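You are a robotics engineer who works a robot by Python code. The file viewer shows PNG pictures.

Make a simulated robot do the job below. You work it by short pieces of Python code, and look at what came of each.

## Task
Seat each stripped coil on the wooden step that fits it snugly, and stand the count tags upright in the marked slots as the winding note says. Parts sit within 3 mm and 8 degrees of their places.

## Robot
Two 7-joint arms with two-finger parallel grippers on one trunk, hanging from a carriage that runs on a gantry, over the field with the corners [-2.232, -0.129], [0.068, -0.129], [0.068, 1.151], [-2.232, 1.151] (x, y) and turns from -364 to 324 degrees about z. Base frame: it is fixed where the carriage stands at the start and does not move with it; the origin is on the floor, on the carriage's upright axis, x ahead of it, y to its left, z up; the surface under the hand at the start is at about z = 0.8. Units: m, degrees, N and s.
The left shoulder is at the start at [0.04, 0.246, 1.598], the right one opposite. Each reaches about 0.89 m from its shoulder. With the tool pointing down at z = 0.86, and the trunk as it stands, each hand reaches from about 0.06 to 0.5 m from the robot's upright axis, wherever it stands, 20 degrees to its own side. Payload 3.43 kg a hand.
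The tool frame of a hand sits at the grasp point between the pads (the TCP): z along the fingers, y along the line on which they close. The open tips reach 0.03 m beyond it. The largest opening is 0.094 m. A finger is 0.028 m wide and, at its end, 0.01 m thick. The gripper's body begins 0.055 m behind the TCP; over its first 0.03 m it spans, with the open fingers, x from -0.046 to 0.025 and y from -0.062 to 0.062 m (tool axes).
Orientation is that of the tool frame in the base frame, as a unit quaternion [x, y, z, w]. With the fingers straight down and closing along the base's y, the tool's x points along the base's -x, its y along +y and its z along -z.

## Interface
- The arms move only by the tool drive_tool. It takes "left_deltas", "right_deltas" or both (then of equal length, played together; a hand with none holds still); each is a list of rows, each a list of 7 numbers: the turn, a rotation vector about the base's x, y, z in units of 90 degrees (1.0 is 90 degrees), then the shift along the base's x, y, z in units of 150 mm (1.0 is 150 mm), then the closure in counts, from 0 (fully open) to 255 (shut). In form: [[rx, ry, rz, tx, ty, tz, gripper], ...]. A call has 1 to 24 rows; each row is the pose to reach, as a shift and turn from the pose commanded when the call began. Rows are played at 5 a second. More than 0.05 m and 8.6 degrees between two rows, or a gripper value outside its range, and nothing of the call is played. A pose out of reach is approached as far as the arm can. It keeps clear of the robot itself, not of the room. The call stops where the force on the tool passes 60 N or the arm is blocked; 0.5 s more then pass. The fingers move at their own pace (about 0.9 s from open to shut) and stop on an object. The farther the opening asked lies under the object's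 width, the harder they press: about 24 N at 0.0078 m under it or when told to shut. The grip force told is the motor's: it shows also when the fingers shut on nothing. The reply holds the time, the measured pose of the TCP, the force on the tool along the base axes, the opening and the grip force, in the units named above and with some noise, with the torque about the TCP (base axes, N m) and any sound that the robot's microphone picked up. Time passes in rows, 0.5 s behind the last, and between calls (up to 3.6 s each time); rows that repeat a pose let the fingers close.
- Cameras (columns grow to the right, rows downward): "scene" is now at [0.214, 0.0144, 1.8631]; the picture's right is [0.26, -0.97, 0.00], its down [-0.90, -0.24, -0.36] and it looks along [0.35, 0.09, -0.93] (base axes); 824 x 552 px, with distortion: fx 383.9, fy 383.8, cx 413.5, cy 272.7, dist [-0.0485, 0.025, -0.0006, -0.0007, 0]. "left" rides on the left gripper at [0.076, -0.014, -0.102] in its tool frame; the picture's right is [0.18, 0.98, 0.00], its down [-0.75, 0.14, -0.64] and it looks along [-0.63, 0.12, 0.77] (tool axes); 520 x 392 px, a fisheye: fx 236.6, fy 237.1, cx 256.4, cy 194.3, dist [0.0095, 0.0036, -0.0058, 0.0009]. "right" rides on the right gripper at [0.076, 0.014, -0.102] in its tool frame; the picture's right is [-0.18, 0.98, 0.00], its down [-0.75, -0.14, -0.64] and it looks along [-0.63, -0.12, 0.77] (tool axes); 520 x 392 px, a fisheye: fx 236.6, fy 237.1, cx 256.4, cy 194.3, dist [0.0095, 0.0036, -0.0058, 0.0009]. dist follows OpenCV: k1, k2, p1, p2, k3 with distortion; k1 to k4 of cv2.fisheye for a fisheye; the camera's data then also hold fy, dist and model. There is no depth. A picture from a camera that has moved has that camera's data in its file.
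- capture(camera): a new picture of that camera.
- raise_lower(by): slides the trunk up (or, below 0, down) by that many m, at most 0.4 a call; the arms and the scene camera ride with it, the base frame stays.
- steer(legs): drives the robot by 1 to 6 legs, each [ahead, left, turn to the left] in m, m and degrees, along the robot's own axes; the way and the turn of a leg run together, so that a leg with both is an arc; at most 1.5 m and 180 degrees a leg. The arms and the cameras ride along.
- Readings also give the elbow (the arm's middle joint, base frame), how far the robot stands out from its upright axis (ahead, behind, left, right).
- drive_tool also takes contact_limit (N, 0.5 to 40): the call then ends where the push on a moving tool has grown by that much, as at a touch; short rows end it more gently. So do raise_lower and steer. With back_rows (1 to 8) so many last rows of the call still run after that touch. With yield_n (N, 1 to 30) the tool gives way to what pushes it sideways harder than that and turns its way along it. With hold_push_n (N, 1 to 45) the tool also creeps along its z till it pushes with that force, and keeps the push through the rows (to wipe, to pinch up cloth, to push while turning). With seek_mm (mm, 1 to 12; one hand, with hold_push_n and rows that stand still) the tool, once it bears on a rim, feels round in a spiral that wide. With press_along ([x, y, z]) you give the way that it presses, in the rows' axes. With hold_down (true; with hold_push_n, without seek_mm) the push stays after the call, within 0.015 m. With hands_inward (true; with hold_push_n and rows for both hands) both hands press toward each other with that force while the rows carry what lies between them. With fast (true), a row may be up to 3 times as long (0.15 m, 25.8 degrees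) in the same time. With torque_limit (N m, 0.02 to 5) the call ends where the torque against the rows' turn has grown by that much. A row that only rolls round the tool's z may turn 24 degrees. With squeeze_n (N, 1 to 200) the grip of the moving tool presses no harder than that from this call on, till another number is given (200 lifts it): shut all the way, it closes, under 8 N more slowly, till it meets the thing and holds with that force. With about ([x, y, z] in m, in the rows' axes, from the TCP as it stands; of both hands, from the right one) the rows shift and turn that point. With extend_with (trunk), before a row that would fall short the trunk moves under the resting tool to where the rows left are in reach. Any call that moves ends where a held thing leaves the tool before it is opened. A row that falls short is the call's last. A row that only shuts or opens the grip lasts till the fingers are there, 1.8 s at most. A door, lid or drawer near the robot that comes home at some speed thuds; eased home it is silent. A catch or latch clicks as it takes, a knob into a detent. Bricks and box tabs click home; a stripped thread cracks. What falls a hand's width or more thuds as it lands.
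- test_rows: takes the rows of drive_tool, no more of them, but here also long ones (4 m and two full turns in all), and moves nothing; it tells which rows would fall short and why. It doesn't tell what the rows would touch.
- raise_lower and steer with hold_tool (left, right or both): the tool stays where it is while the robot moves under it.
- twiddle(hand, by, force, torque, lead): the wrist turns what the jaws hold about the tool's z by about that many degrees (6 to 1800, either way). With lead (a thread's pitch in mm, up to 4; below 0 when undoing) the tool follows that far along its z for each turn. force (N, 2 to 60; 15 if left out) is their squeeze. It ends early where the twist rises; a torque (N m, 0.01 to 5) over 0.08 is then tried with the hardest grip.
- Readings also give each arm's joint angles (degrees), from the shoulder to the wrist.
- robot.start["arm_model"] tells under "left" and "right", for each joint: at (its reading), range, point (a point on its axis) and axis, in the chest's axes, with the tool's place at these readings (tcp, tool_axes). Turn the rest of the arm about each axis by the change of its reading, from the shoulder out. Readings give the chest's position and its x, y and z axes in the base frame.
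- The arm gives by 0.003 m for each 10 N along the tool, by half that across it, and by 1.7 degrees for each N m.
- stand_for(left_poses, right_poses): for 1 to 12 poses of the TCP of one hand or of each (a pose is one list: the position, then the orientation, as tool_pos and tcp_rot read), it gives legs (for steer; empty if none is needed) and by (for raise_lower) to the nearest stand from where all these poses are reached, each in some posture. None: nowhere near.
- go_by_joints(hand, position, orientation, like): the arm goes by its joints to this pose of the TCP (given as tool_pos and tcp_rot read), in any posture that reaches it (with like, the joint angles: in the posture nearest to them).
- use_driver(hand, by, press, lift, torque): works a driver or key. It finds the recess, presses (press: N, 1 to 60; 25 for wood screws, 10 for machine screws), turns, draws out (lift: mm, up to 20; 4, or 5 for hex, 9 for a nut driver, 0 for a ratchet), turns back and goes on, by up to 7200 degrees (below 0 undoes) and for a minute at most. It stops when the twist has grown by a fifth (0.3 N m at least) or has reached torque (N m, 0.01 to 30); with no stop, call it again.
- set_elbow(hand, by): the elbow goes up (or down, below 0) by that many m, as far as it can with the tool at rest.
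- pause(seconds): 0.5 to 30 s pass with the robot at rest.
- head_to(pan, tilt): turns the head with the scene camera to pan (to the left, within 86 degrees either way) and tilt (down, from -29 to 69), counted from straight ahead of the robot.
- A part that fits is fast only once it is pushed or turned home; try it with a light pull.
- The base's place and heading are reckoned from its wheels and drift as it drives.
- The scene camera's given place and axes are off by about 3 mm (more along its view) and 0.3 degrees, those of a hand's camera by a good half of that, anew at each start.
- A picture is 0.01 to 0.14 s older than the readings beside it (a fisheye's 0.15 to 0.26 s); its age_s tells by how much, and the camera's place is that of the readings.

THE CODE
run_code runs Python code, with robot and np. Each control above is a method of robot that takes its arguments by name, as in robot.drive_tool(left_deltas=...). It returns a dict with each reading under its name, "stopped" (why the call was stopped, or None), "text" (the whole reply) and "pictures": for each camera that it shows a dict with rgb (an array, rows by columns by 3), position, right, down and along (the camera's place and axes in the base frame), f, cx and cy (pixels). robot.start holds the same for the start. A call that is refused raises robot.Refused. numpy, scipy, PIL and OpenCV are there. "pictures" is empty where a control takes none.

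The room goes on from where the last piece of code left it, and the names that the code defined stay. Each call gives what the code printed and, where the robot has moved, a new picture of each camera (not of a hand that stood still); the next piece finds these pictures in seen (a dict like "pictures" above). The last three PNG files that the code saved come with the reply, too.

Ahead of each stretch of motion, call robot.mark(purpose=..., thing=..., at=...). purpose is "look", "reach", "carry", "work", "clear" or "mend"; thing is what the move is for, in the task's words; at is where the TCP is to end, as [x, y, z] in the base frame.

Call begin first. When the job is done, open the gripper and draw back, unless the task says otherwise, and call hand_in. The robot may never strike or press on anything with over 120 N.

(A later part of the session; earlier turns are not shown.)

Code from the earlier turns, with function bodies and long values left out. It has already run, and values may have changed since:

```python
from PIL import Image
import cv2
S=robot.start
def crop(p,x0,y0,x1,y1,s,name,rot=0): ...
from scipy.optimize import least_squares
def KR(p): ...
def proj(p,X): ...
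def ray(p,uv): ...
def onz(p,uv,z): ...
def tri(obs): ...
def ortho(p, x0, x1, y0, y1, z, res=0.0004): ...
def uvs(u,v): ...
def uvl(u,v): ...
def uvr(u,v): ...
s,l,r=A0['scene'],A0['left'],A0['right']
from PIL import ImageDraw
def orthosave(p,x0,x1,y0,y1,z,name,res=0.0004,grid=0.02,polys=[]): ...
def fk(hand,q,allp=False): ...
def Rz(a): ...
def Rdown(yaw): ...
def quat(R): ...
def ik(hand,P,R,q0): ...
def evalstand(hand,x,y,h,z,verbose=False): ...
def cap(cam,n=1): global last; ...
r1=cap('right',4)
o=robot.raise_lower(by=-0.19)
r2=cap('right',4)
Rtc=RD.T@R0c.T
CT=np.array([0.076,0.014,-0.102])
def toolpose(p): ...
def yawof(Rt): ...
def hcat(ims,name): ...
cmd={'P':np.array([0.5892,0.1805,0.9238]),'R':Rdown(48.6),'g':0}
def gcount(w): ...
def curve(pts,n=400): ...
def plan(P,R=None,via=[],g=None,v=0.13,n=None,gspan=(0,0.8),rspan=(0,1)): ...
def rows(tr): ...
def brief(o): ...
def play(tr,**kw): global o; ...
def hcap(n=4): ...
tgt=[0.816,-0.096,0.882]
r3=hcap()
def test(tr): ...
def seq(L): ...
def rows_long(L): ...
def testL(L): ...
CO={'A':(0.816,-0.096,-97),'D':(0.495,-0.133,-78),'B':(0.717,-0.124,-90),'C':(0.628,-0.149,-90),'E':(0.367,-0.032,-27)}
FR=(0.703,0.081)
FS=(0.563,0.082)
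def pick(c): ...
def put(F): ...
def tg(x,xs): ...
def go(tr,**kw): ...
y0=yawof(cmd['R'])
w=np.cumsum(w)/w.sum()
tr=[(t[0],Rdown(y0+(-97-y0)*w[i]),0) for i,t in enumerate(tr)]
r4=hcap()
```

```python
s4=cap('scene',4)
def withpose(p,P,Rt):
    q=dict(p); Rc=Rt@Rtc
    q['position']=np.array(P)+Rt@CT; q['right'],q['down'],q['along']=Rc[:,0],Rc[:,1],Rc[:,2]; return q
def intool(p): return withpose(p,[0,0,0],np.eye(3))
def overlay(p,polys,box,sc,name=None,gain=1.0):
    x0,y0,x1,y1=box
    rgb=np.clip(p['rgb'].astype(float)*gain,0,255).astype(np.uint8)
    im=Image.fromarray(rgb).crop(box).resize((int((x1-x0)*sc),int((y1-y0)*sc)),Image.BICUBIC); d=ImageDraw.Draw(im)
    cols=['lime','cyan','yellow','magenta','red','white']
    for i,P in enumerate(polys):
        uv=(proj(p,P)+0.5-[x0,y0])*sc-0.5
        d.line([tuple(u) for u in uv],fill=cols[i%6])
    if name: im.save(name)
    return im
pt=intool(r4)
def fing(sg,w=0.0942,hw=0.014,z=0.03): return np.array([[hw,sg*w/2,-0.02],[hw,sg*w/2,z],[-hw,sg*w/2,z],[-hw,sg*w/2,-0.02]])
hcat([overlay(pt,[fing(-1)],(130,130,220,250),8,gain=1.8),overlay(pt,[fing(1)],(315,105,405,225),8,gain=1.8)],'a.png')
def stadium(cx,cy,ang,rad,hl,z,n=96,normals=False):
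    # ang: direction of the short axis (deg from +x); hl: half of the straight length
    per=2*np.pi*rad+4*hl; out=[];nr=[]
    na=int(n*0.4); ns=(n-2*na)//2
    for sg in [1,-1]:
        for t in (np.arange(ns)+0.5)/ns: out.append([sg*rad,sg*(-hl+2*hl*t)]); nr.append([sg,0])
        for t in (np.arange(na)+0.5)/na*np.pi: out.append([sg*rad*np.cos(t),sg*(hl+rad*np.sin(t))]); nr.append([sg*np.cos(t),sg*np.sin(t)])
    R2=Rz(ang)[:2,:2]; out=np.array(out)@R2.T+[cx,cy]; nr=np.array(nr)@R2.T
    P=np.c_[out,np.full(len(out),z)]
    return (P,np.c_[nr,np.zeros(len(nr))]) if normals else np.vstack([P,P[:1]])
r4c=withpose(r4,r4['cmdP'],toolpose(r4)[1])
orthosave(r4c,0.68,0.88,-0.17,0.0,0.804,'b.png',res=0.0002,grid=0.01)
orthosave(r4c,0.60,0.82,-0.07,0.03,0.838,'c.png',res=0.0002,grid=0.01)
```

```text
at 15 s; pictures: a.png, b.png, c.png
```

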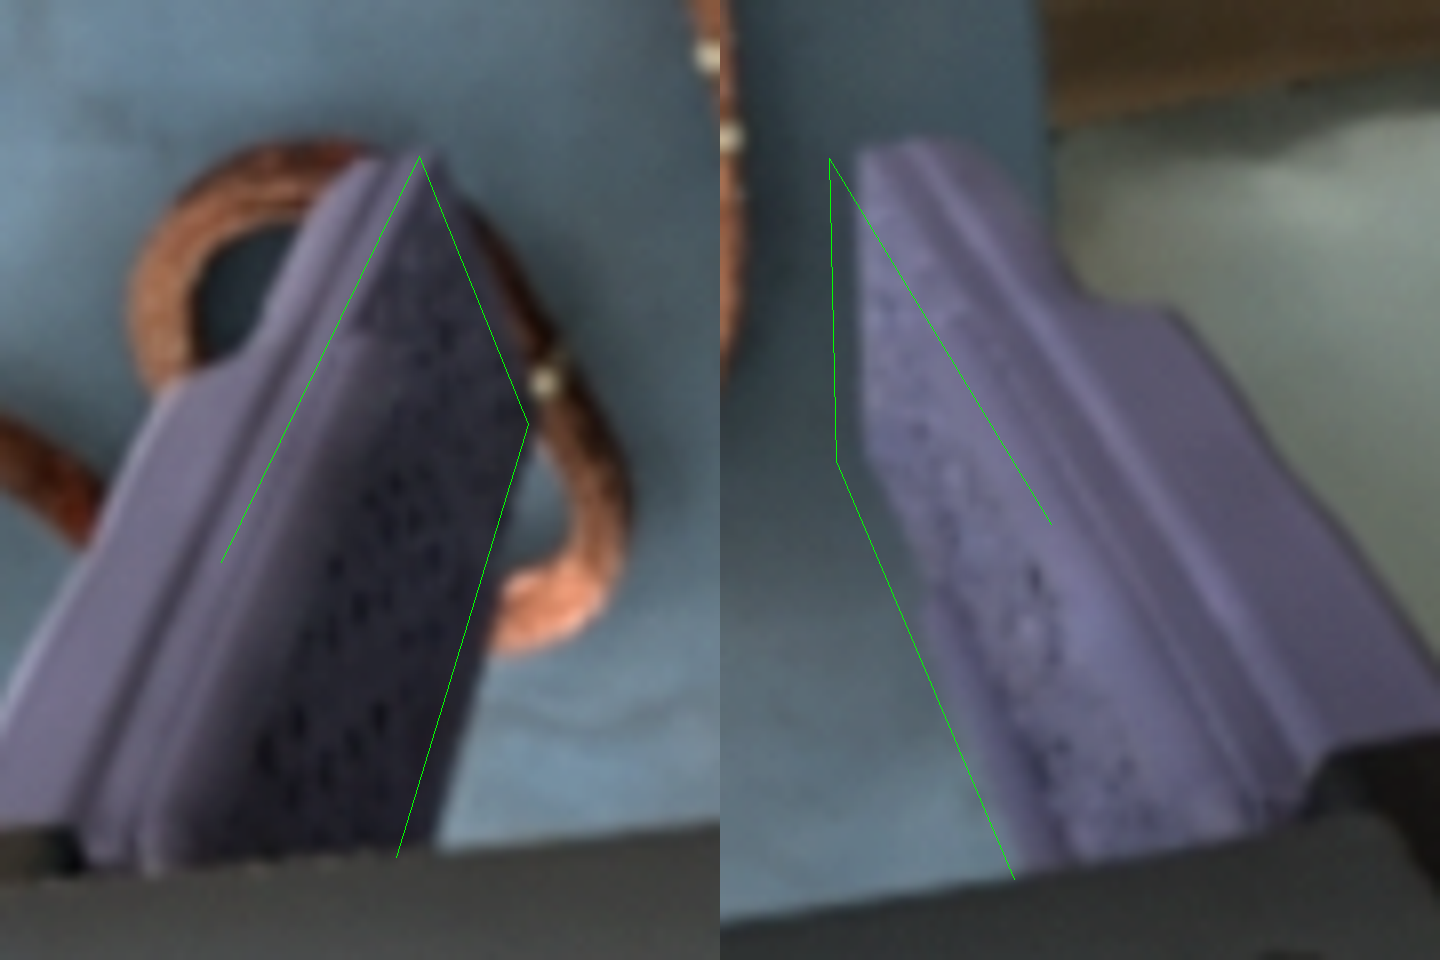

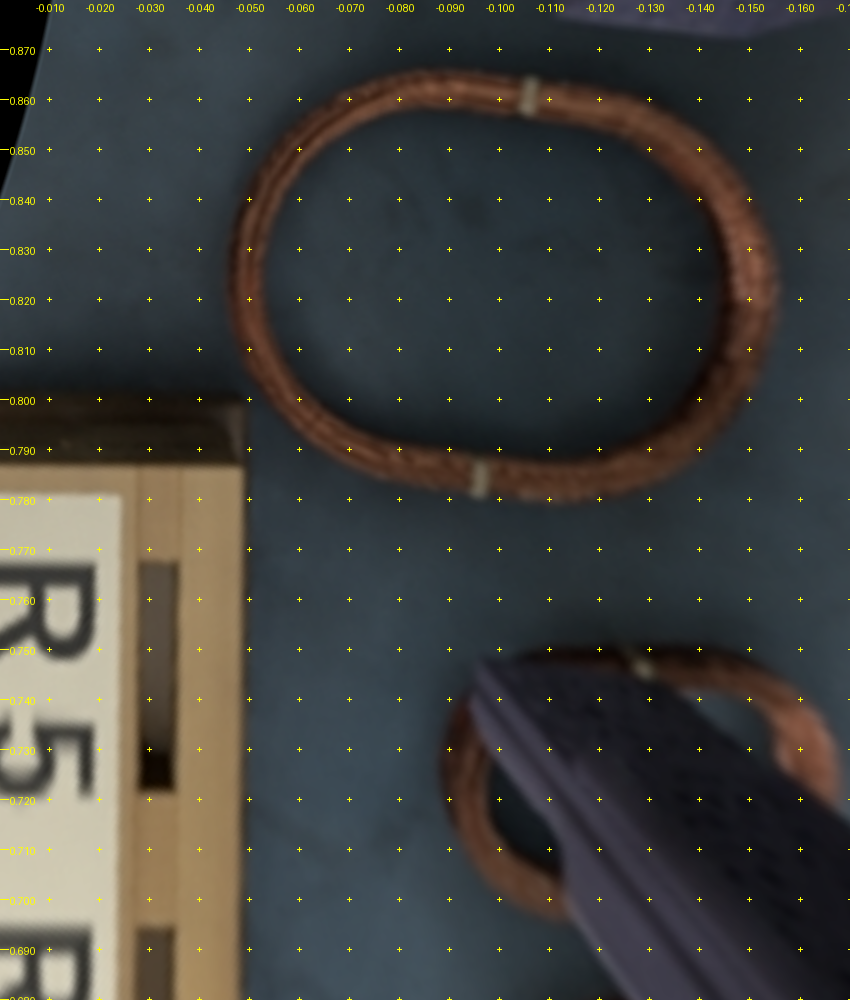

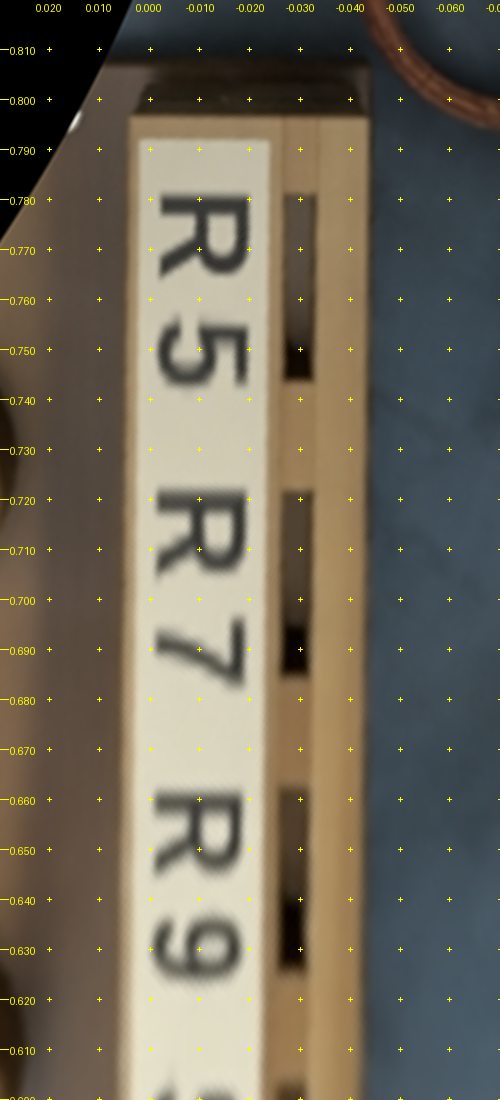

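```python
from scipy.ndimage import gaussian_filter, map_coordinates
LM={}
for i,x in enumerate([0.773,0.750,0.713,0.690,0.653,0.630,0.589,0.566,0.533,0.507]): LM['L%d'%i]=dict(X=np.array([x,-0.012,0.8365]),h=(0.013,0.020))
LM['R']=dict(X=np.array([0.703,0.081,0.852]),h=(0.014,0.016)); LM['S']=dict(X=np.array([0.563,0.082,0.838]),h=(0.014,0.016))
for i,(x,y) in enumerate([(0.786,0.028),(0.786,0.135),(0.489,0.028),(0.489,0.135)]): LM['sc%d'%i]=dict(X=np.array([x,y,0.811]),h=(0.008,0.008))
def patch(p,X,hx,hy,res=0.0004):
    nx=int(round(hx/res));ny=int(round(hy/res))
    xs=X[0]-np.arange(-nx,nx+1)*res; ys=X[1]-np.arange(-ny,ny+1)*res
    A,B=np.meshgrid(xs,ys,indexing='ij'); uv=proj(p,np.stack([A,B,np.full_like(A,X[2])],-1)).astype(np.float32)
    g=p['rgb'].astype(np.float32).mean(2)
    return cv2.remap(g,uv[...,0],uv[...,1],cv2.INTER_CUBIC),uv
def gmask(p):
    m=np.zeros((392,520),np.uint8); cv2.circle(m,(256,194),262,1,-1); m[:2]=0
    cv2.fillPoly(m,[np.array([(80,392),(85,300),(108,230),(420,192),(440,240),(460,392)])],0)
    q=intool(p); w=p['w']
    for sg in [1,-1]:
        pts=np.array([[a,sg*(w/2+t)+0.002,z] for a in (-0.016,0.016) for t,z in ((-0.001,0.031),(0.012,0.031),(0.018,0.005),(0.018,-0.05),(-0.001,-0.05))])
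        cv2.fillPoly(m,[cv2.convexHull(proj(q,pts).round().astype(np.int32))],0)
    return m
def vis(p,uv,m=None):
    m=gmask(p) if m is None else m
    u=np.round(uv[...,0]).astype(int);v=np.round(uv[...,1]).astype(int)
    ok=(u>=0)&(u<520)&(v>=0)&(v<392); out=np.zeros(u.shape,bool); out[ok]=m[v[ok],u[ok]]>0; return out
def match(p,lm,sr=0.008,res=0.0004):
    T=lm['T']; I,uv=patch(p,lm['X'],lm['h'][0]+sr,lm['h'][1]+sr)
    c=cv2.matchTemplate(cv2.GaussianBlur(I,(0,0),1),cv2.GaussianBlur(T,(0,0),1),cv2.TM_CCOEFF_NORMED)
    i,j=np.unravel_index(c.argmax(),c.shape)
    if min(i,j)==0 or i==c.shape[0]-1 or j==c.shape[1]-1: return None
    di=0.5*(c[i-1,j]-c[i+1,j])/(c[i-1,j]-2*c[i,j]+c[i+1,j]); dj=0.5*(c[i,j-1]-c[i,j+1])/(c[i,j-1]-2*c[i,j]+c[i,j+1])
    X=lm['X']-np.array([i+di-(c.shape[0]-1)/2,j+dj-(c.shape[1]-1)/2,0])*res
    if not np.isfinite(X).all() or vis(p,patch(p,X,*lm['h'])[1]).mean()<0.97 or c.max()<0.8: return None
    return proj(p,X),c.max(),X
r['w']=0.0942; r['tcp']=np.array(S['right_tool_pos']); r['cmdP']=np.array([0.4769,-0.285,1.1138])
r1['cmdP']=np.array([0.5896,0.1806,1.1138]); r2['cmdP']=np.array([0.5892,0.1805,0.9238])
V=[r,r1,r2,r3,r4]
src={'L0':r4,'L1':r4,'L2':r4,'L3':r4,'L4':r3,'L5':r3,'L6':r1,'L7':r,'L8':r,'L9':r,'R':r2,'S':r2,'sc0':r3,'sc1':r1,'sc2':r,'sc3':r1}
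for k,lm in LM.items(): lm['T']=patch(src[k],lm['X'],*lm['h'])[0]
def observe(p,q=None,sr=0.008):
    p['obs']={}
    for k,lm in LM.items():
        m=match(q or p,lm,sr)
        if m: p['obs'][k]=m[0]
for p in V: observe(p); print(list(p['obs']))
FT=[(np.array([0.0135,-0.0471,0.03]),np.array([130+(438+.5)/8-.5,130+(150+.5)/8-.5])),
    (np.array([0.0135,0.0471,0.03]),np.array([315+(857-720+.5)/8-.5,105+(149+.5)/8-.5])),
    (np.array([-0.0135,0.0471,0.03]),np.array([315+(864-720+.5)/8-.5,105+(452+.5)/8-.5])),
    (np.array([-0.0135,-0.0471,0.03]),np.array([(495+.5)/2.5-.5,(453+.5)/2.5-.5]))]
CT0=np.array([0.076,0.014,-0.102]); Rtc0=Rtc.copy()
def tool_read(p):
    K,R=KR(p); Rt=R.T@Rtc0.T; return p['position']-Rt@CT0,Rt
def camat(p,P,Rt,ct,rtc):
    Rc=Rt@rtc; return dict(p,position=np.array(P)+Rt@ct,right=Rc[:,0],down=Rc[:,1],along=Rc[:,2])
rod=lambda v: cv2.Rodrigues(np.array(v,float))[0]
def bundle(V,useF=True,apply=True):
    global CT,Rtc
    keys=list(LM); nV=len(V)
    pri=[((tool_read(p)[0]+p['tcp']+p['cmdP'])/3,tool_read(p)[1]) for p in V]
    def unpack(x):
        ct=CT0+x[:3]*1e-3; rtc=rod(np.radians(x[3:6]))@Rtc0
        ps=[(pri[i][0]+x[6+6*i:9+6*i]*1e-3,rod(np.radians(x[9+6*i:12+6*i]))@pri[i][1]) for i in range(nV)]
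        Xs={k:LM[k]['X']+x[6+6*nV+3*j:9+6*nV+3*j]*1e-3 for j,k in enumerate(keys)}
        return ct,rtc,ps,Xs
    def f(x):
        ct,rtc,ps,Xs=unpack(x); res=[x[:3]/2,x[3:6]/0.2,x[6+6*nV:]/20]
        for i,p in enumerate(V):
            res+= [x[6+6*i:9+6*i]/0.6,x[9+6*i:12+6*i]/0.08]
            if p['obs']:
                q=camat(p,*ps[i],ct,rtc); res.append(((proj(q,np.array([Xs[k] for k in p['obs']]))-np.array(list(p['obs'].values())))/0.25).ravel())
        zs=np.array([Xs[k][2] for k in keys if k[0]=='L']); res.append((zs-zs.mean())/1e-4)
        if useF:
            q=camat(V[0],[0,0,0],np.eye(3),ct,rtc); res.append(((proj(q,np.array([a for a,b in FT]))-np.array([b for a,b in FT]))/[0.4,0.8]).ravel())
        return np.concatenate(res)
    so=least_squares(f,np.zeros(6+6*nV+3*len(keys)),loss='soft_l1',f_scale=2,max_nfev=30)
    ct,rtc,ps,Xs=unpack(so.x); sd=np.sqrt(np.diag(np.linalg.inv(so.jac.T@so.jac)))
    print('mount',so.x[:6],'sd',sd[:6],'rms',np.sqrt(np.mean(so.fun**2)),'F',so.fun[-8:])
    if apply:
        CT,Rtc=ct,rtc
        for k in keys: LM[k]['X']=Xs[k]
        for i,p in enumerate(V): p['pose']=ps[i]; print(i,ps[i][0],(ps[i][0]-p['cmdP'])*1000,so.x[9+6*i:12+6*i])
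        for k in ['L0','L4','L9','R','S','sc0','sc3']: print(k,Xs[k])
bundle(V,False,False); bundle(V)
```

```text
['L4', 'L5', 'L6', 'L7', 'L8', 'L9', 'R', 'S', 'sc1', 'sc2']
['L0', 'L1', 'L2', 'L3', 'L4', 'L5', 'L6', 'R', 'S', 'sc0', 'sc1', 'sc3']
['L0', 'L1', 'L2', 'L3', 'L4', 'L5', 'R', 'S', 'sc0']
['L0', 'L1', 'L2', 'L3', 'L4', 'L5', 'R', 'sc0']
['L0', 'L1', 'L2', 'L3', 'L4', 'L5', 'L6', 'L7']
mount [ 0.0192 -1.3373 -0.0688  0.0153 -0.1485  0.0119] sd [0.6863 0.6826 1.8722 0.0937 0.1313 0.1028] rms 0.391521128171798 F [ 0.0363  0.024   0.1868  0.2553  0.1452 -0.0783  0.001   0.001 ]
mount [-0.633  -2.0357  0.5996 -0.0236 -0.078   0.0789] sd [0.4453 0.2898 0.4235 0.0871 0.1183 0.0909] rms 0.41392226840856816 F [ 0.3854  0.4208 -0.0663  0.7276 -0.6777 -0.7157 -0.1419  0.4719]
0 [ 0.4771 -0.2847  1.1136] [ 0.2395  0.3198 -0.2476] [0.0432 0.0049 0.0139]
1 [0.5892 0.1807 1.1139] [-0.4224  0.1171  0.0768] [-0.0011  0.0126 -0.1061]
2 [0.5889 0.1804 0.9244] [-0.2855 -0.1152  0.5729] [ 0.0038 -0.0343 -0.0124]
3 [0.6162 0.1458 0.9249] [-0.3005 -0.9923 -0.1172] [-0.0087 -0.0051 -0.0629]
4 [ 0.8161 -0.0959  0.8815] [ 0.1139  0.0893 -0.5023] [-0.0005 -0.0048  0.247 ]
L0 [ 0.7697 -0.0124  0.8353]
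L4 [ 0.6548 -0.0121  0.8353]
L9 [ 0.5077 -0.0123  0.8353]
R [0.7021 0.0817 0.8519]
S [0.5634 0.0829 0.838 ]
sc0 [0.7852 0.0277 0.8119]
sc3 [0.4907 0.1348 0.8108]
at 15 s; pictures: none, as the robot has not moved
```

```python
def W(p): return withpose(p,*p['pose'])
def sil(q,cx,cy,ang,rad,hl,z,a,b,n=96,tilt=(0,0)):
    P,N=stadium(cx,cy,ang,rad,hl,z,n,True)
    P[:,2]+=tilt[0]*(P[:,0]-cx)+tilt[1]*(P[:,1]-cy)
    d=P-q['position']; dn=(d*N).sum(1); dz=d[:,2]; sg=-np.sign(dz)
    mn,mz=-dz*sg,dn*sg; den=np.sqrt(a*a*mn**2+b*b*mz**2)
    off=N*(a*a*mn/den)[:,None]+np.array([0,0,1.])*(b*b*mz/den)[:,None]
    return P+off,P-off,P
def red(p):
    f=p['rgb'].astype(float); return gaussian_filter((f[...,0]-f[...,1]),0.5)
def edge(img,uv,nr,rng,sign):
    ts=np.arange(-rng,rng+0.01,0.2); pts=uv[:,None,:]+ts[None,:,None]*nr[:,None,:]
    if img.ndim==3:
        g=np.sqrt(sum(np.gradient(map_coordinates(img[...,c],[pts[...,1],pts[...,0]],order=3,mode='nearest'),0.2,axis=1)**2 for c in range(3)))
    else:
        g=np.gradient(map_coordinates(img,[pts[...,1],pts[...,0]],order=3,mode='nearest'),0.2,axis=1); g=g*sign if sign else abs(g)
    i=g.argmax(1); return uv+ts[i][:,None]*nr,g.max(1)*((i>0)&(i<len(ts)-1))
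def fitcoil(q,par,free,rngs=(6,3,2),img=None,thr=2.0,mask=None):
    par=dict(par); img=red(q) if img is None else img; m=gmask(q) if mask is None else mask
    sc={k:(1 if k=='ang' else 0.02 if k in('tx','ty') else 1e-3) for k in free}
    def model(pp):
        A,B,C=sil(q,pp['cx'],pp['cy'],pp['ang'],pp['rad'],pp['hl'],pp['z'],pp['a'],pp['b'],tilt=(pp.get('tx',0),pp.get('ty',0))); return proj(q,A),proj(q,B)
    for rng in rngs:
        A,B=model(par); t=np.roll(A+B,-1,0)-np.roll(A+B,1,0); nr=np.c_[t[:,1],-t[:,0]]; nr/=np.linalg.norm(nr,axis=1,keepdims=True)
        nr*=np.sign(((A-B)*nr).sum(1))[:,None]
        uv=np.vstack([A,B]); NR=np.vstack([nr,-nr]); e,g=edge(img,uv,NR,rng,-1); ok=(g>thr)&vis(q,e,m)
        def f(x):
            pp=dict(par); pp.update({k:par.get(k,0)+x[i]*sc[k] for i,k in enumerate(free)})
            return (((np.vstack(model(pp))-e)*NR).sum(1))[ok]
        so=least_squares(f,np.zeros(len(free)),loss='soft_l1',f_scale=0.5)
        par.update({k:par.get(k,0)+so.x[i]*sc[k] for i,k in enumerate(free)})
    print({k:round(float(v),4) for k,v in par.items()},'n',ok.sum(),'rms %.2f'%np.sqrt(np.mean(so.fun**2)))
    return par
def coilpolys(q,pp):
    A,B,C=sil(q,pp['cx'],pp['cy'],pp['ang'],pp['rad'],pp['hl'],pp['z'],pp['a'],pp['b'],tilt=(pp.get('tx',0),pp.get('ty',0))); return [np.vstack([A,A[:1]]),np.vstack([B,B[:1]])]
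cA=fitcoil(W(r4),dict(cx=0.820,cy=-0.101,ang=-7,rad=0.0385,hl=0.012,z=0.804,a=0.0035,b=0.004),['cx','cy','ang','rad','hl','a','b'])
overlay(W(r4),coilpolys(W(r4),cA),(195,45,335,195),6,'a.png',1.5)
cA3=fitcoil(W(r1),cA,['cx','cy','ang']); cA3=fitcoil(W(r3),cA,['cx','cy','ang'])
cD=fitcoil(W(r),dict(cA,cx=0.498,cy=-0.137,ang=12,rad=0.031),['cx','cy','ang','rad','hl'],rngs=(4,2,2))
cB=fitcoil(W(r1),dict(cA,cx=0.720,cy=-0.127,ang=0,rad=0.024),['cx','cy','ang','rad','hl'],rngs=(3,2,2))
cC=fitcoil(W(r),dict(cA,cx=0.631,cy=-0.152,ang=0,rad=0.042),['cx','cy','ang','rad','hl'],rngs=(3,2,2))
def fitstep(views,cx,cy,rad,hl,z,free,rngs=(3,2,1.5)):
    par=dict(cx=cx,cy=cy,ang=0,rad=rad,hl=hl,z=z); sc={k:(1 if k=='ang' else 1e-3) for k in free}
    model=lambda q,pp: proj(q,stadium(pp['cx'],pp['cy'],pp['ang'],pp['rad'],pp['hl'],pp['z'],96,True)[0])
    for rng in rngs:
        E=[]
        for q in views:
            A=model(q,par); t=np.roll(A,-1,0)-np.roll(A,1,0); nr=np.c_[t[:,1],-t[:,0]]; nr/=np.linalg.norm(nr,axis=1,keepdims=True); nr*=np.sign(((A-A.mean(0))*nr).sum(1))[:,None]
            e,g=edge(gaussian_filter(q['rgb'].astype(float).mean(2),0.5),A,nr,rng,-1); E.append((e,nr,(g>3)&vis(q,e)))
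        def f(x):
            pp=dict(par); pp.update({k:par[k]+x[i]*sc[k] for i,k in enumerate(free)})
            return np.concatenate([(((model(q,pp)-e)*nr).sum(1))[ok] for q,(e,nr,ok) in zip(views,E)])
        so=least_squares(f,np.zeros(len(free)),loss='soft_l1',f_scale=0.4); par.update({k:par[k]+so.x[i]*sc[k] for i,k in enumerate(free)})
    print({k:round(float(v),4) for k,v in par.items()},'n',len(so.fun),'rms %.2f'%np.sqrt(np.mean(so.fun**2))); return par
Ws=[W(p) for p in [r,r1,r2,r3]]
tR=fitstep(Ws,0.702,0.082,0.0185,0.012,0.852,['cx','cy','ang','rad','hl','z'])
tS=fitstep(Ws,0.563,0.082,0.030,0.012,0.838,['cx','cy','ang','rad','hl','z'])
def formR(): return [stadium(tR['cx'],tR['cy'],0,tR['rad']+0.0075*i,tR['hl'],tR['z']-0.014*i) for i in range(3)]
def formS(): return [stadium(tS['cx'],tS['cy'],0,tS['rad']+0.0075*i,tS['hl'],tS['z']-0.014*i) for i in range(2)]
hcat([overlay(W(r2),formR()+formS(),(70,0,250,195),4,gain=1.3),overlay(W(r3),formR()+formS(),(105,0,310,195),4,gain=1.3)],'b.png')
```

```text
{'cx': 0.8211, 'cy': -0.0992, 'ang': -7.1166, 'rad': 0.0375, 'hl': 0.0126, 'z': 0.804, 'a': 0.0036, 'b': 0.0058} n 189 rms 0.37
{'cx': 0.8198, 'cy': -0.0987, 'ang': -5.526, 'rad': 0.0375, 'hl': 0.0126, 'z': 0.804, 'a': 0.0036, 'b': 0.0058} n 182 rms 0.30
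{'cx': 0.819, 'cy': -0.098, 'ang': -6.387, 'rad': 0.0375, 'hl': 0.0126, 'z': 0.804, 'a': 0.0036, 'b': 0.0058} n 160 rms 0.36
{'cx': 0.4996, 'cy': -0.1378, 'ang': 12.3026, 'rad': 0.0299, 'hl': 0.0128, 'z': 0.804, 'a': 0.0036, 'b': 0.0058} n 192 rms 0.31
{'cx': 0.7213, 'cy': -0.1276, 'ang': 2.0316, 'rad': 0.022, 'hl': 0.0124, 'z': 0.804, 'a': 0.0036, 'b': 0.0058} n 192 rms 0.25
{'cx': 0.6315, 'cy': -0.0316, 'ang': 0.0229, 'rad': 0.0408, 'hl': 0.1353, 'z': 0.804, 'a': 0.0036, 'b': 0.0058} n 90 rms 0.24
{'cx': 0.7029, 'cy': 0.0813, 'ang': 0.4693, 'rad': 0.0183, 'hl': 0.0124, 'z': 0.8505} n 351 rms 0.32
{'cx': 0.5629, 'cy': 0.0812, 'ang': 0.5108, 'rad': 0.0295, 'hl': 0.0121, 'z': 0.8372} n 293 rms 0.34
at 15 s; pictures: a.png, b.png
```

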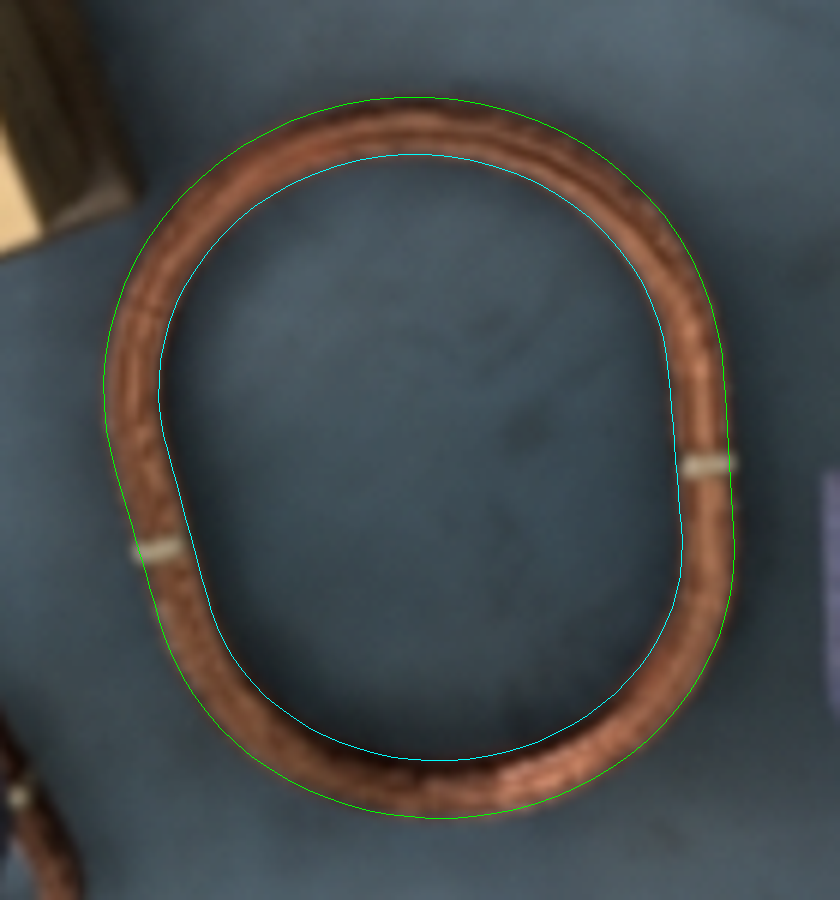

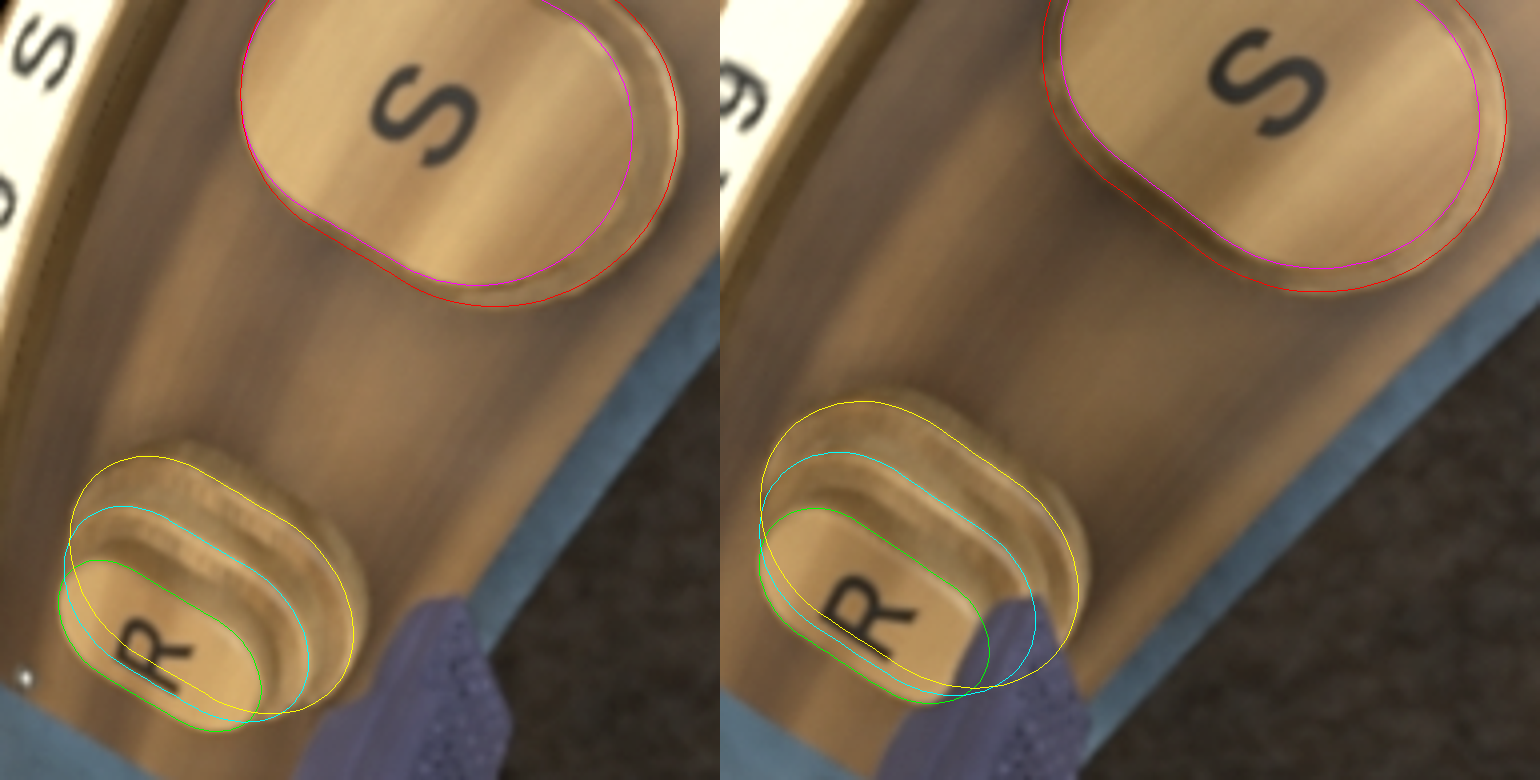

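```python
cA=fitcoil(W(r4),dict(cA,z=0.805),['cx','cy','ang','rad','hl','a','b'])
P=np.array([cA['cx']-0.0001,cA['cy'],0.8328])
robot.mark(purpose="reach",thing="stripped coil for step R9",at=list(P))
tr=plan(P,Rdown(-97.2),via=[P+[0,0,0.025]],n=6); tr.append((tr[-1][0],tr[-1][1],255))
go(tr,squeeze_n=12)
r5=hcap()
def prior(p): 
    a,Rt=tool_read(p); return (a+p['tcp']+p['cmdP'])/3,Rt
def locate(p,sp=0.7):
    P0,R0=prior(p); observe(p,withpose(p,P0,R0),sr=0.005)
    def f(x):
        res=[x[:3]/sp,x[3:]/0.1]
        if p['obs']:
            q=withpose(p,P0+x[:3]*1e-3,rod(np.radians(x[3:]))@R0); res.append(((proj(q,np.array([LM[k]['X'] for k in p['obs']]))-np.array(list(p['obs'].values())))/0.3).ravel())
        return np.concatenate(res)
    so=least_squares(f,np.zeros(6),loss='soft_l1',f_scale=2); x=so.x
    p['pose']=(P0+x[:3]*1e-3,rod(np.radians(x[3:]))@R0)
    print('loc',list(p['obs']),p['pose'][0],'vs cmd mm',(p['pose'][0]-p['cmdP'])*1000,'yaw %.2f'%yawof(p['pose'][1]),'z',p['pose'][1][:2,2],'rms %.2f'%np.sqrt(np.mean(so.fun**2)))
locate(r5)
c5=fitcoil(W(r5),cA,['cx','cy','ang','z'])
overlay(W(r5),coilpolys(W(r5),c5),(0,0,520,392),2.5,'a.png',1.3)
```

```text
{'cx': 0.8212, 'cy': -0.0988, 'ang': -7.0142, 'rad': 0.0373, 'hl': 0.0125, 'z': 0.805, 'a': 0.0036, 'b': 0.0058} n 189 rms 0.37
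t 17.1 stop None pos [0.8208, -0.0995, 0.8324] cmd [ 0.8211 -0.0988  0.8328] yaw -97.4 z [-0.0011  0.0043] F [-0.4, -0.4, -0.2] M [-0.02, 0.0, -0.01] w 0.0823 gf 8.1 j [24.8, 21.6, 42.4, 43.8, 8.0, -76.1, 91.6] chest 1.4077
  >> right joints allow a turn about the tool's z of: [140.0, -340.0]
loc ['L0', 'L1', 'L2', 'L3'] [ 0.8219 -0.0981  0.8323] vs cmd mm [ 0.8265  0.6744 -0.4603] yaw -97.52 z [-0.0011  0.0023] rms 0.65
{'cx': 0.822, 'cy': -0.0986, 'ang': -6.8345, 'rad': 0.0373, 'hl': 0.0125, 'z': 0.8049, 'a': 0.0036, 'b': 0.0058} n 151 rms 0.42
at 17 s; pictures: scene, right, a.png
```

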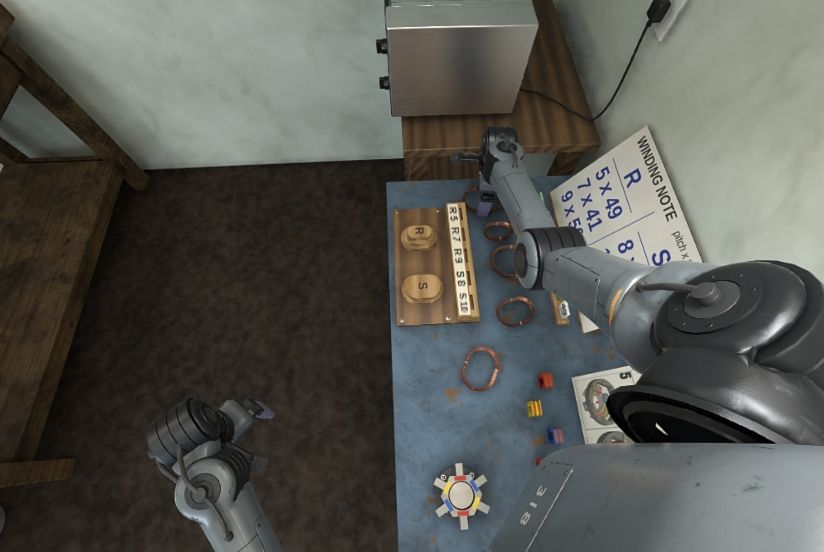

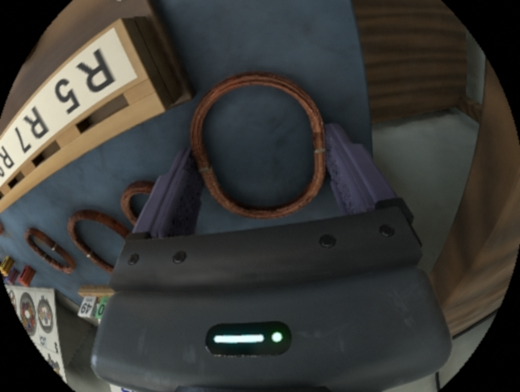

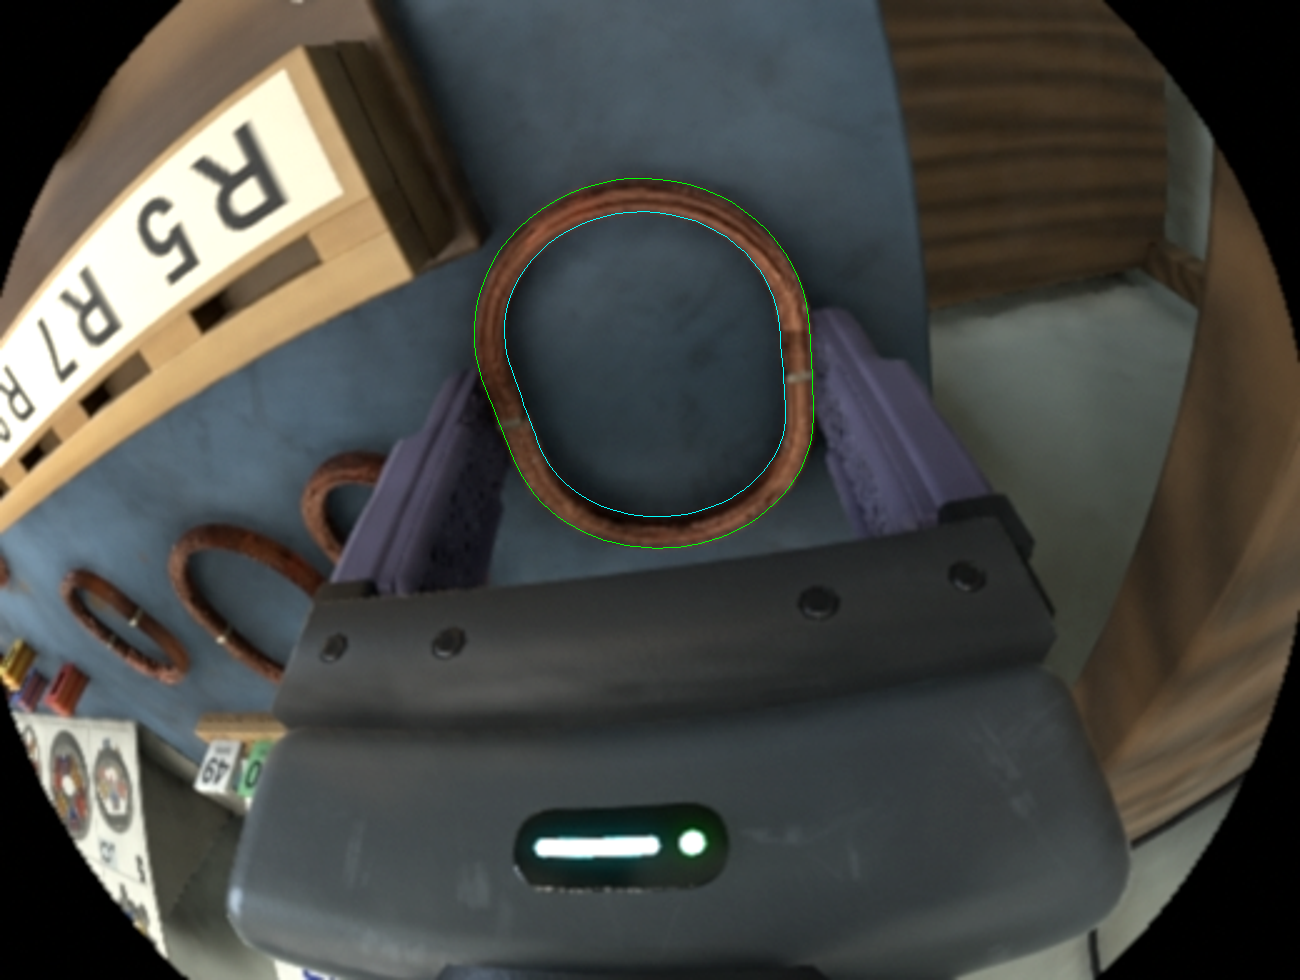

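```python
def arc(P,zc,up=None):
    a=cmd['P']; P=np.array(P); d=P[:2]-a[:2]; L=np.linalg.norm(d); u=d/L; k=min(0.05,L/3)
    return [np.r_[a[:2],zc-0.045] if zc-0.045>a[2] else np.r_[a[:2],(a[2]+zc)/2],np.r_[a[:2],zc],np.r_[a[:2]+u*k,zc+0.004],np.r_[P[:2]-u*k*0.6,zc+0.004],np.r_[P[:2],zc],np.r_[P[:2],max(zc-0.025,(P[2]+zc)/2)]]
P=[tR['cx'],tR['cy'],0.866]
tr=plan(P,Rdown(-89.7),via=arc(P,0.908),v=0.12)
print(np.array([t[0] for t in tr]))
robot.mark(purpose="carry",thing="stripped coil for step R9",at=[tR['cx'],tR['cy'],0.842])
go(tr)
r6=hcap(); locate(r6)
c6=fitcoil(W(r6),dict(cA,cx=P[0],cy=P[1],ang=0,z=P[2]-0.0275),['cx','cy','ang','z'],rngs=(3,2,2))
overlay(W(r6),coilpolys(W(r6),c6)+formR(),(160,40,360,240),6,'a.png',1.3)
crop(r6,0,0,520,392,2.5,'b.png')
```

```text
[[ 0.8211 -0.0988  0.8375]
 [ 0.8211 -0.0988  0.8506]
 [ 0.8211 -0.0988  0.8707]
 [ 0.8201 -0.0973  0.8962]
 [ 0.8066 -0.0767  0.9101]
 [ 0.7887 -0.0494  0.9115]
 [ 0.7699 -0.0209  0.9119]
 [ 0.7512  0.0077  0.912 ]
 [ 0.7333  0.035   0.9117]
 [ 0.7169  0.06    0.9109]
 [ 0.7038  0.0799  0.9036]
 [ 0.7029  0.0813  0.8838]
 [ 0.7029  0.0813  0.8707]
 [ 0.7029  0.0813  0.866 ]]
t 20.3 stop None pos [0.7019, 0.0831, 0.864] cmd [0.7029 0.0813 0.866 ] yaw -89.5 z [ 0.0014 -0.0014] F [-0.2, -0.2, -1.2] M [0.0, -0.01, 0.0] w 0.0821 gf 11.9 j [14.6, 5.1, 19.8, 73.9, 19.0, -89.4, 98.7] chest 1.4077
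  >> right joints allow a turn about the tool's z of: [200.0, -360.0]
loc ['R', 'S', 'sc1'] [0.7023 0.0831 0.8653] vs cmd mm [-0.6122  1.8203 -0.6747] yaw -89.72 z [-0.0016  0.0004] rms 1.40
{'cx': 0.7022, 'cy': 0.0828, 'ang': 0.2027, 'rad': 0.0373, 'hl': 0.0125, 'z': 0.8383, 'a': 0.0036, 'b': 0.0058} n 125 rms 0.64
at 20 s; pictures: scene, right, a.png, b.png
```

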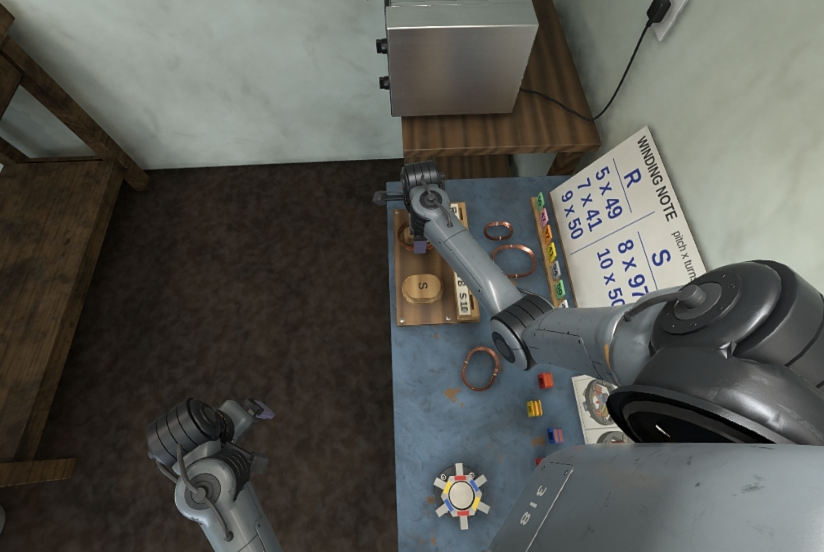

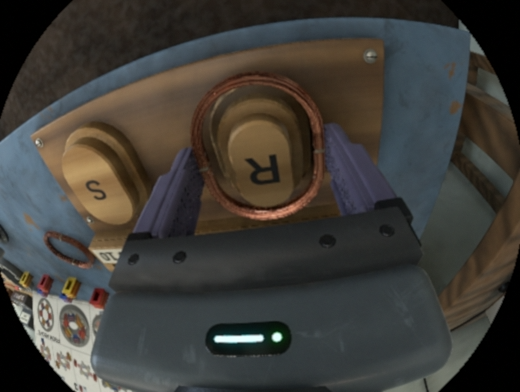

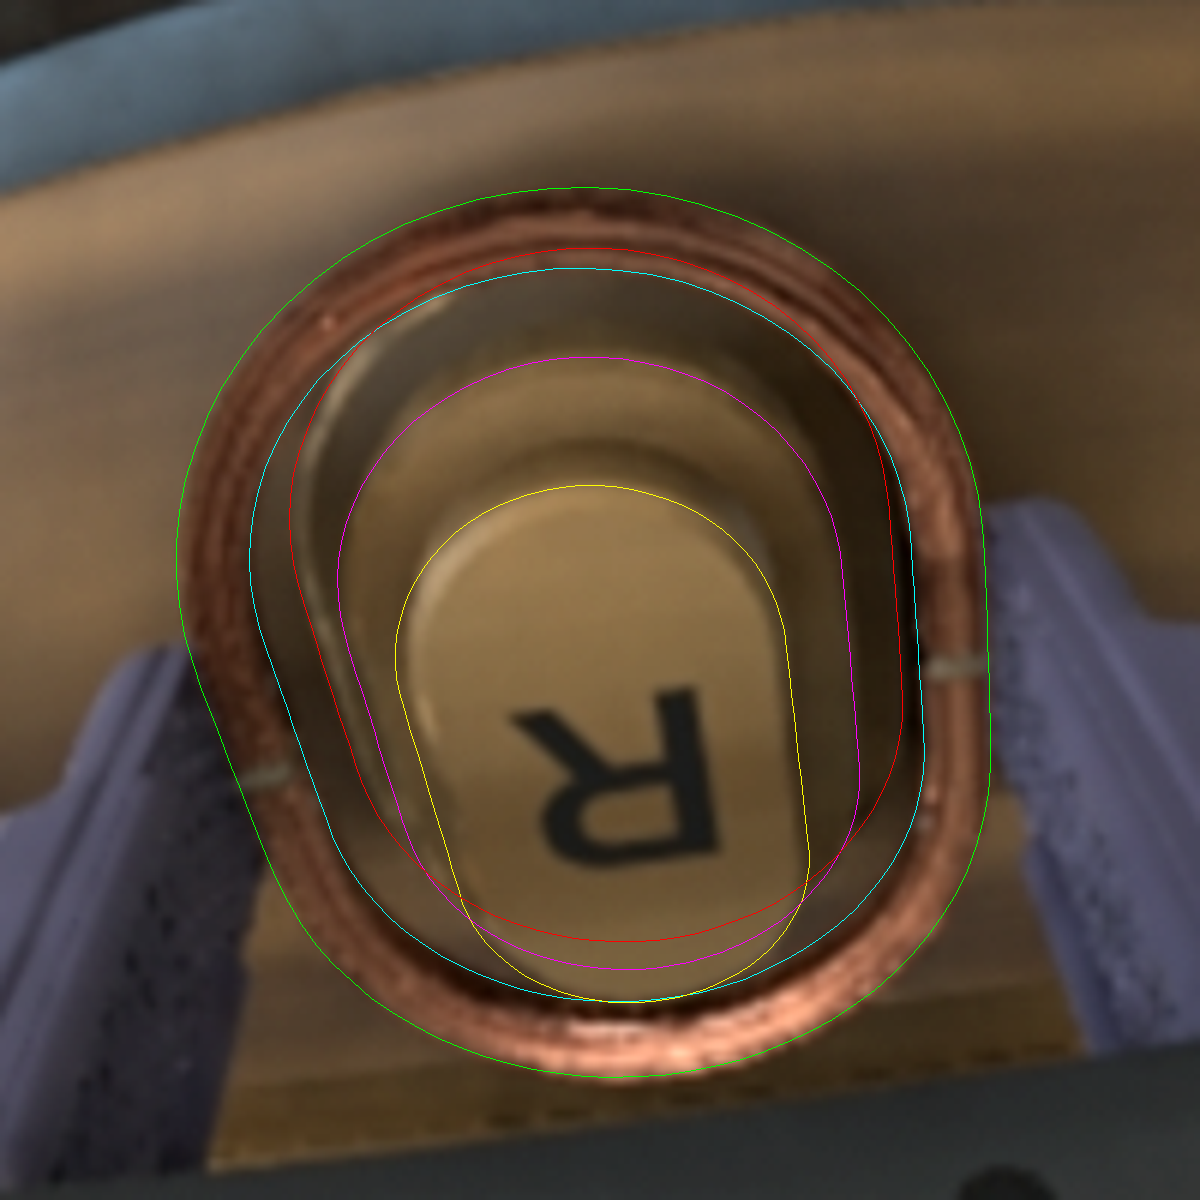

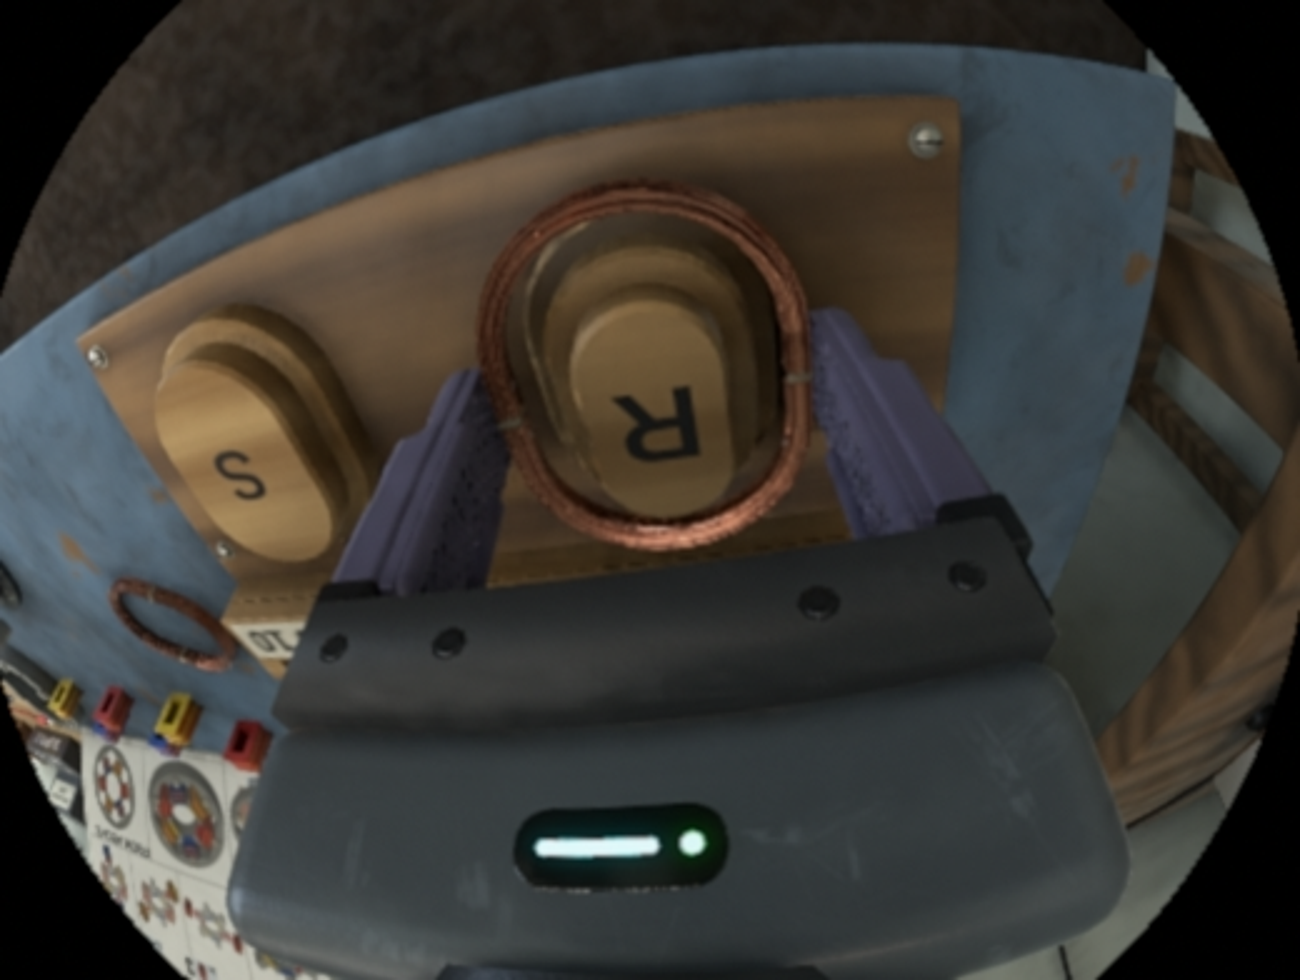

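```python
V+= [r5,r6]; bundle(V)
Ws=[W(p) for p in [r,r1,r2,r3,r6]]
tR=fitstep(Ws,0.7029,0.0813,0.0183,0.0124,0.8505,['cx','cy','ang','rad','hl','z'],rngs=(2,1.5))
tS=fitstep(Ws,0.563,0.0812,0.0295,0.012,0.837,['cx','cy','ang','rad','hl','z'],rngs=(2,1.5))
c6=fitcoil(W(r6),c6,['cx','cy','ang','z','ty'],rngs=(2,2))
c6=fitcoil(W(r6),dict(c6,ty=0),['cx','cy','ang','z'],rngs=(2,2))
print(tool_read(r6))
def fkw(j): return Rz(48.6)@fk('right',j)[0]+[0.0600,0.0115,1.4077]
for p in V[2:]: print((fkw(p['j'])-p['cmdP'])*1000,(p['tcp']-p['cmdP'])*1000,(tool_read(p)[0]-p['cmdP'])*1000)
overlay(W(r6),coilpolys(W(r6),c6)+formR()+formS(),(50,60,340,240),5,'a.png',1.4)
```

```text
mount [-0.5324 -1.9343  0.4749 -0.0161 -0.0434  0.157 ] sd [0.4252 0.2762 0.4285 0.0794 0.1084 0.0872] rms 0.5127700453882779 F [ 0.8095  0.757  -0.1406  0.9044 -0.6098 -0.5845  0.3306  0.7394]
0 [ 0.4771 -0.2847  1.1135] [ 0.2475  0.3127 -0.3394] [0.0202 0.0028 0.0195]
1 [0.5893 0.1806 1.1139] [-0.3142 -0.0067  0.106 ] [-0.0025  0.0104 -0.0563]
2 [0.5891 0.1801 0.9243] [-0.1204 -0.4309  0.4862] [-0.0011 -0.0225  0.0338]
3 [0.6163 0.1456 0.9249] [-0.2533 -1.1584 -0.0929] [-0.0222  0.0017 -0.0367]
4 [ 0.8159 -0.0965  0.8815] [-0.1201 -0.4957 -0.533 ] [-0.009  -0.0065  0.3628]
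5 [ 0.8216 -0.0988  0.8324] [ 0.5187  0.007  -0.4415] [-0.0087 -0.0069 -0.0368]
6 [0.7024 0.0828 0.8655] [-0.4928  1.4928 -0.522 ] [ 0.0056  0.0006 -0.1391]
L0 [ 0.7694 -0.0128  0.8355]
L4 [ 0.6546 -0.0126  0.8355]
L9 [ 0.5076 -0.0128  0.8355]
R [0.702  0.0812 0.8518]
S [0.5635 0.0822 0.8376]
sc0 [0.7851 0.0271 0.8119]
sc3 [0.4906 0.1345 0.8108]
{'cx': 0.7035, 'cy': 0.0807, 'ang': -0.0483, 'rad': 0.0182, 'hl': 0.0128, 'z': 0.8497} n 422 rms 0.36
{'cx': 0.563, 'cy': 0.0807, 'ang': 0.7727, 'rad': 0.0294, 'hl': 0.0123, 'z': 0.8369} n 383 rms 0.43
{'cx': 0.7024, 'cy': 0.0826, 'ang': 0.1981, 'rad': 0.0373, 'hl': 0.0125, 'z': 0.8384, 'a': 0.0036, 'b': 0.0058, 'ty': -0.0046} n 124 rms 0.67
{'cx': 0.7024, 'cy': 0.0827, 'ang': 0.1565, 'rad': 0.0373, 'hl': 0.0125, 'z': 0.8385, 'a': 0.0036, 'b': 0.0058, 'ty': 0.0} n 123 rms 0.66
(array([0.704 , 0.0816, 0.865 ]), array([[-0.0105,  0.9999, -0.0006],
       [ 0.9999,  0.0105,  0.0005],
       [ 0.0005, -0.0006, -1.    ]]))
[-0.643   0.2813 -0.7468] [-1.3  0.5 -0.9] [ 0.9873 -1.1973  1.8933]
[-0.1573 -0.648  -1.0308] [-1.5202 -0.4555 -0.5107] [-0.5675 -1.0052  1.1124]
[-0.814   0.8786 -1.8181] [-1.3  0.1 -0.8] [ 0.7955  0.0144 -0.5582]
[-0.2723  0.1361 -1.0949] [-0.2679 -0.707  -0.4   ] [ 0.5148 -0.7045  0.0422]
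[-0.4904  1.533  -1.9724] [-1.0071  1.8002 -2.    ] [ 1.1306  0.3093 -1.0308]
at 20 s; pictures: a.png
```

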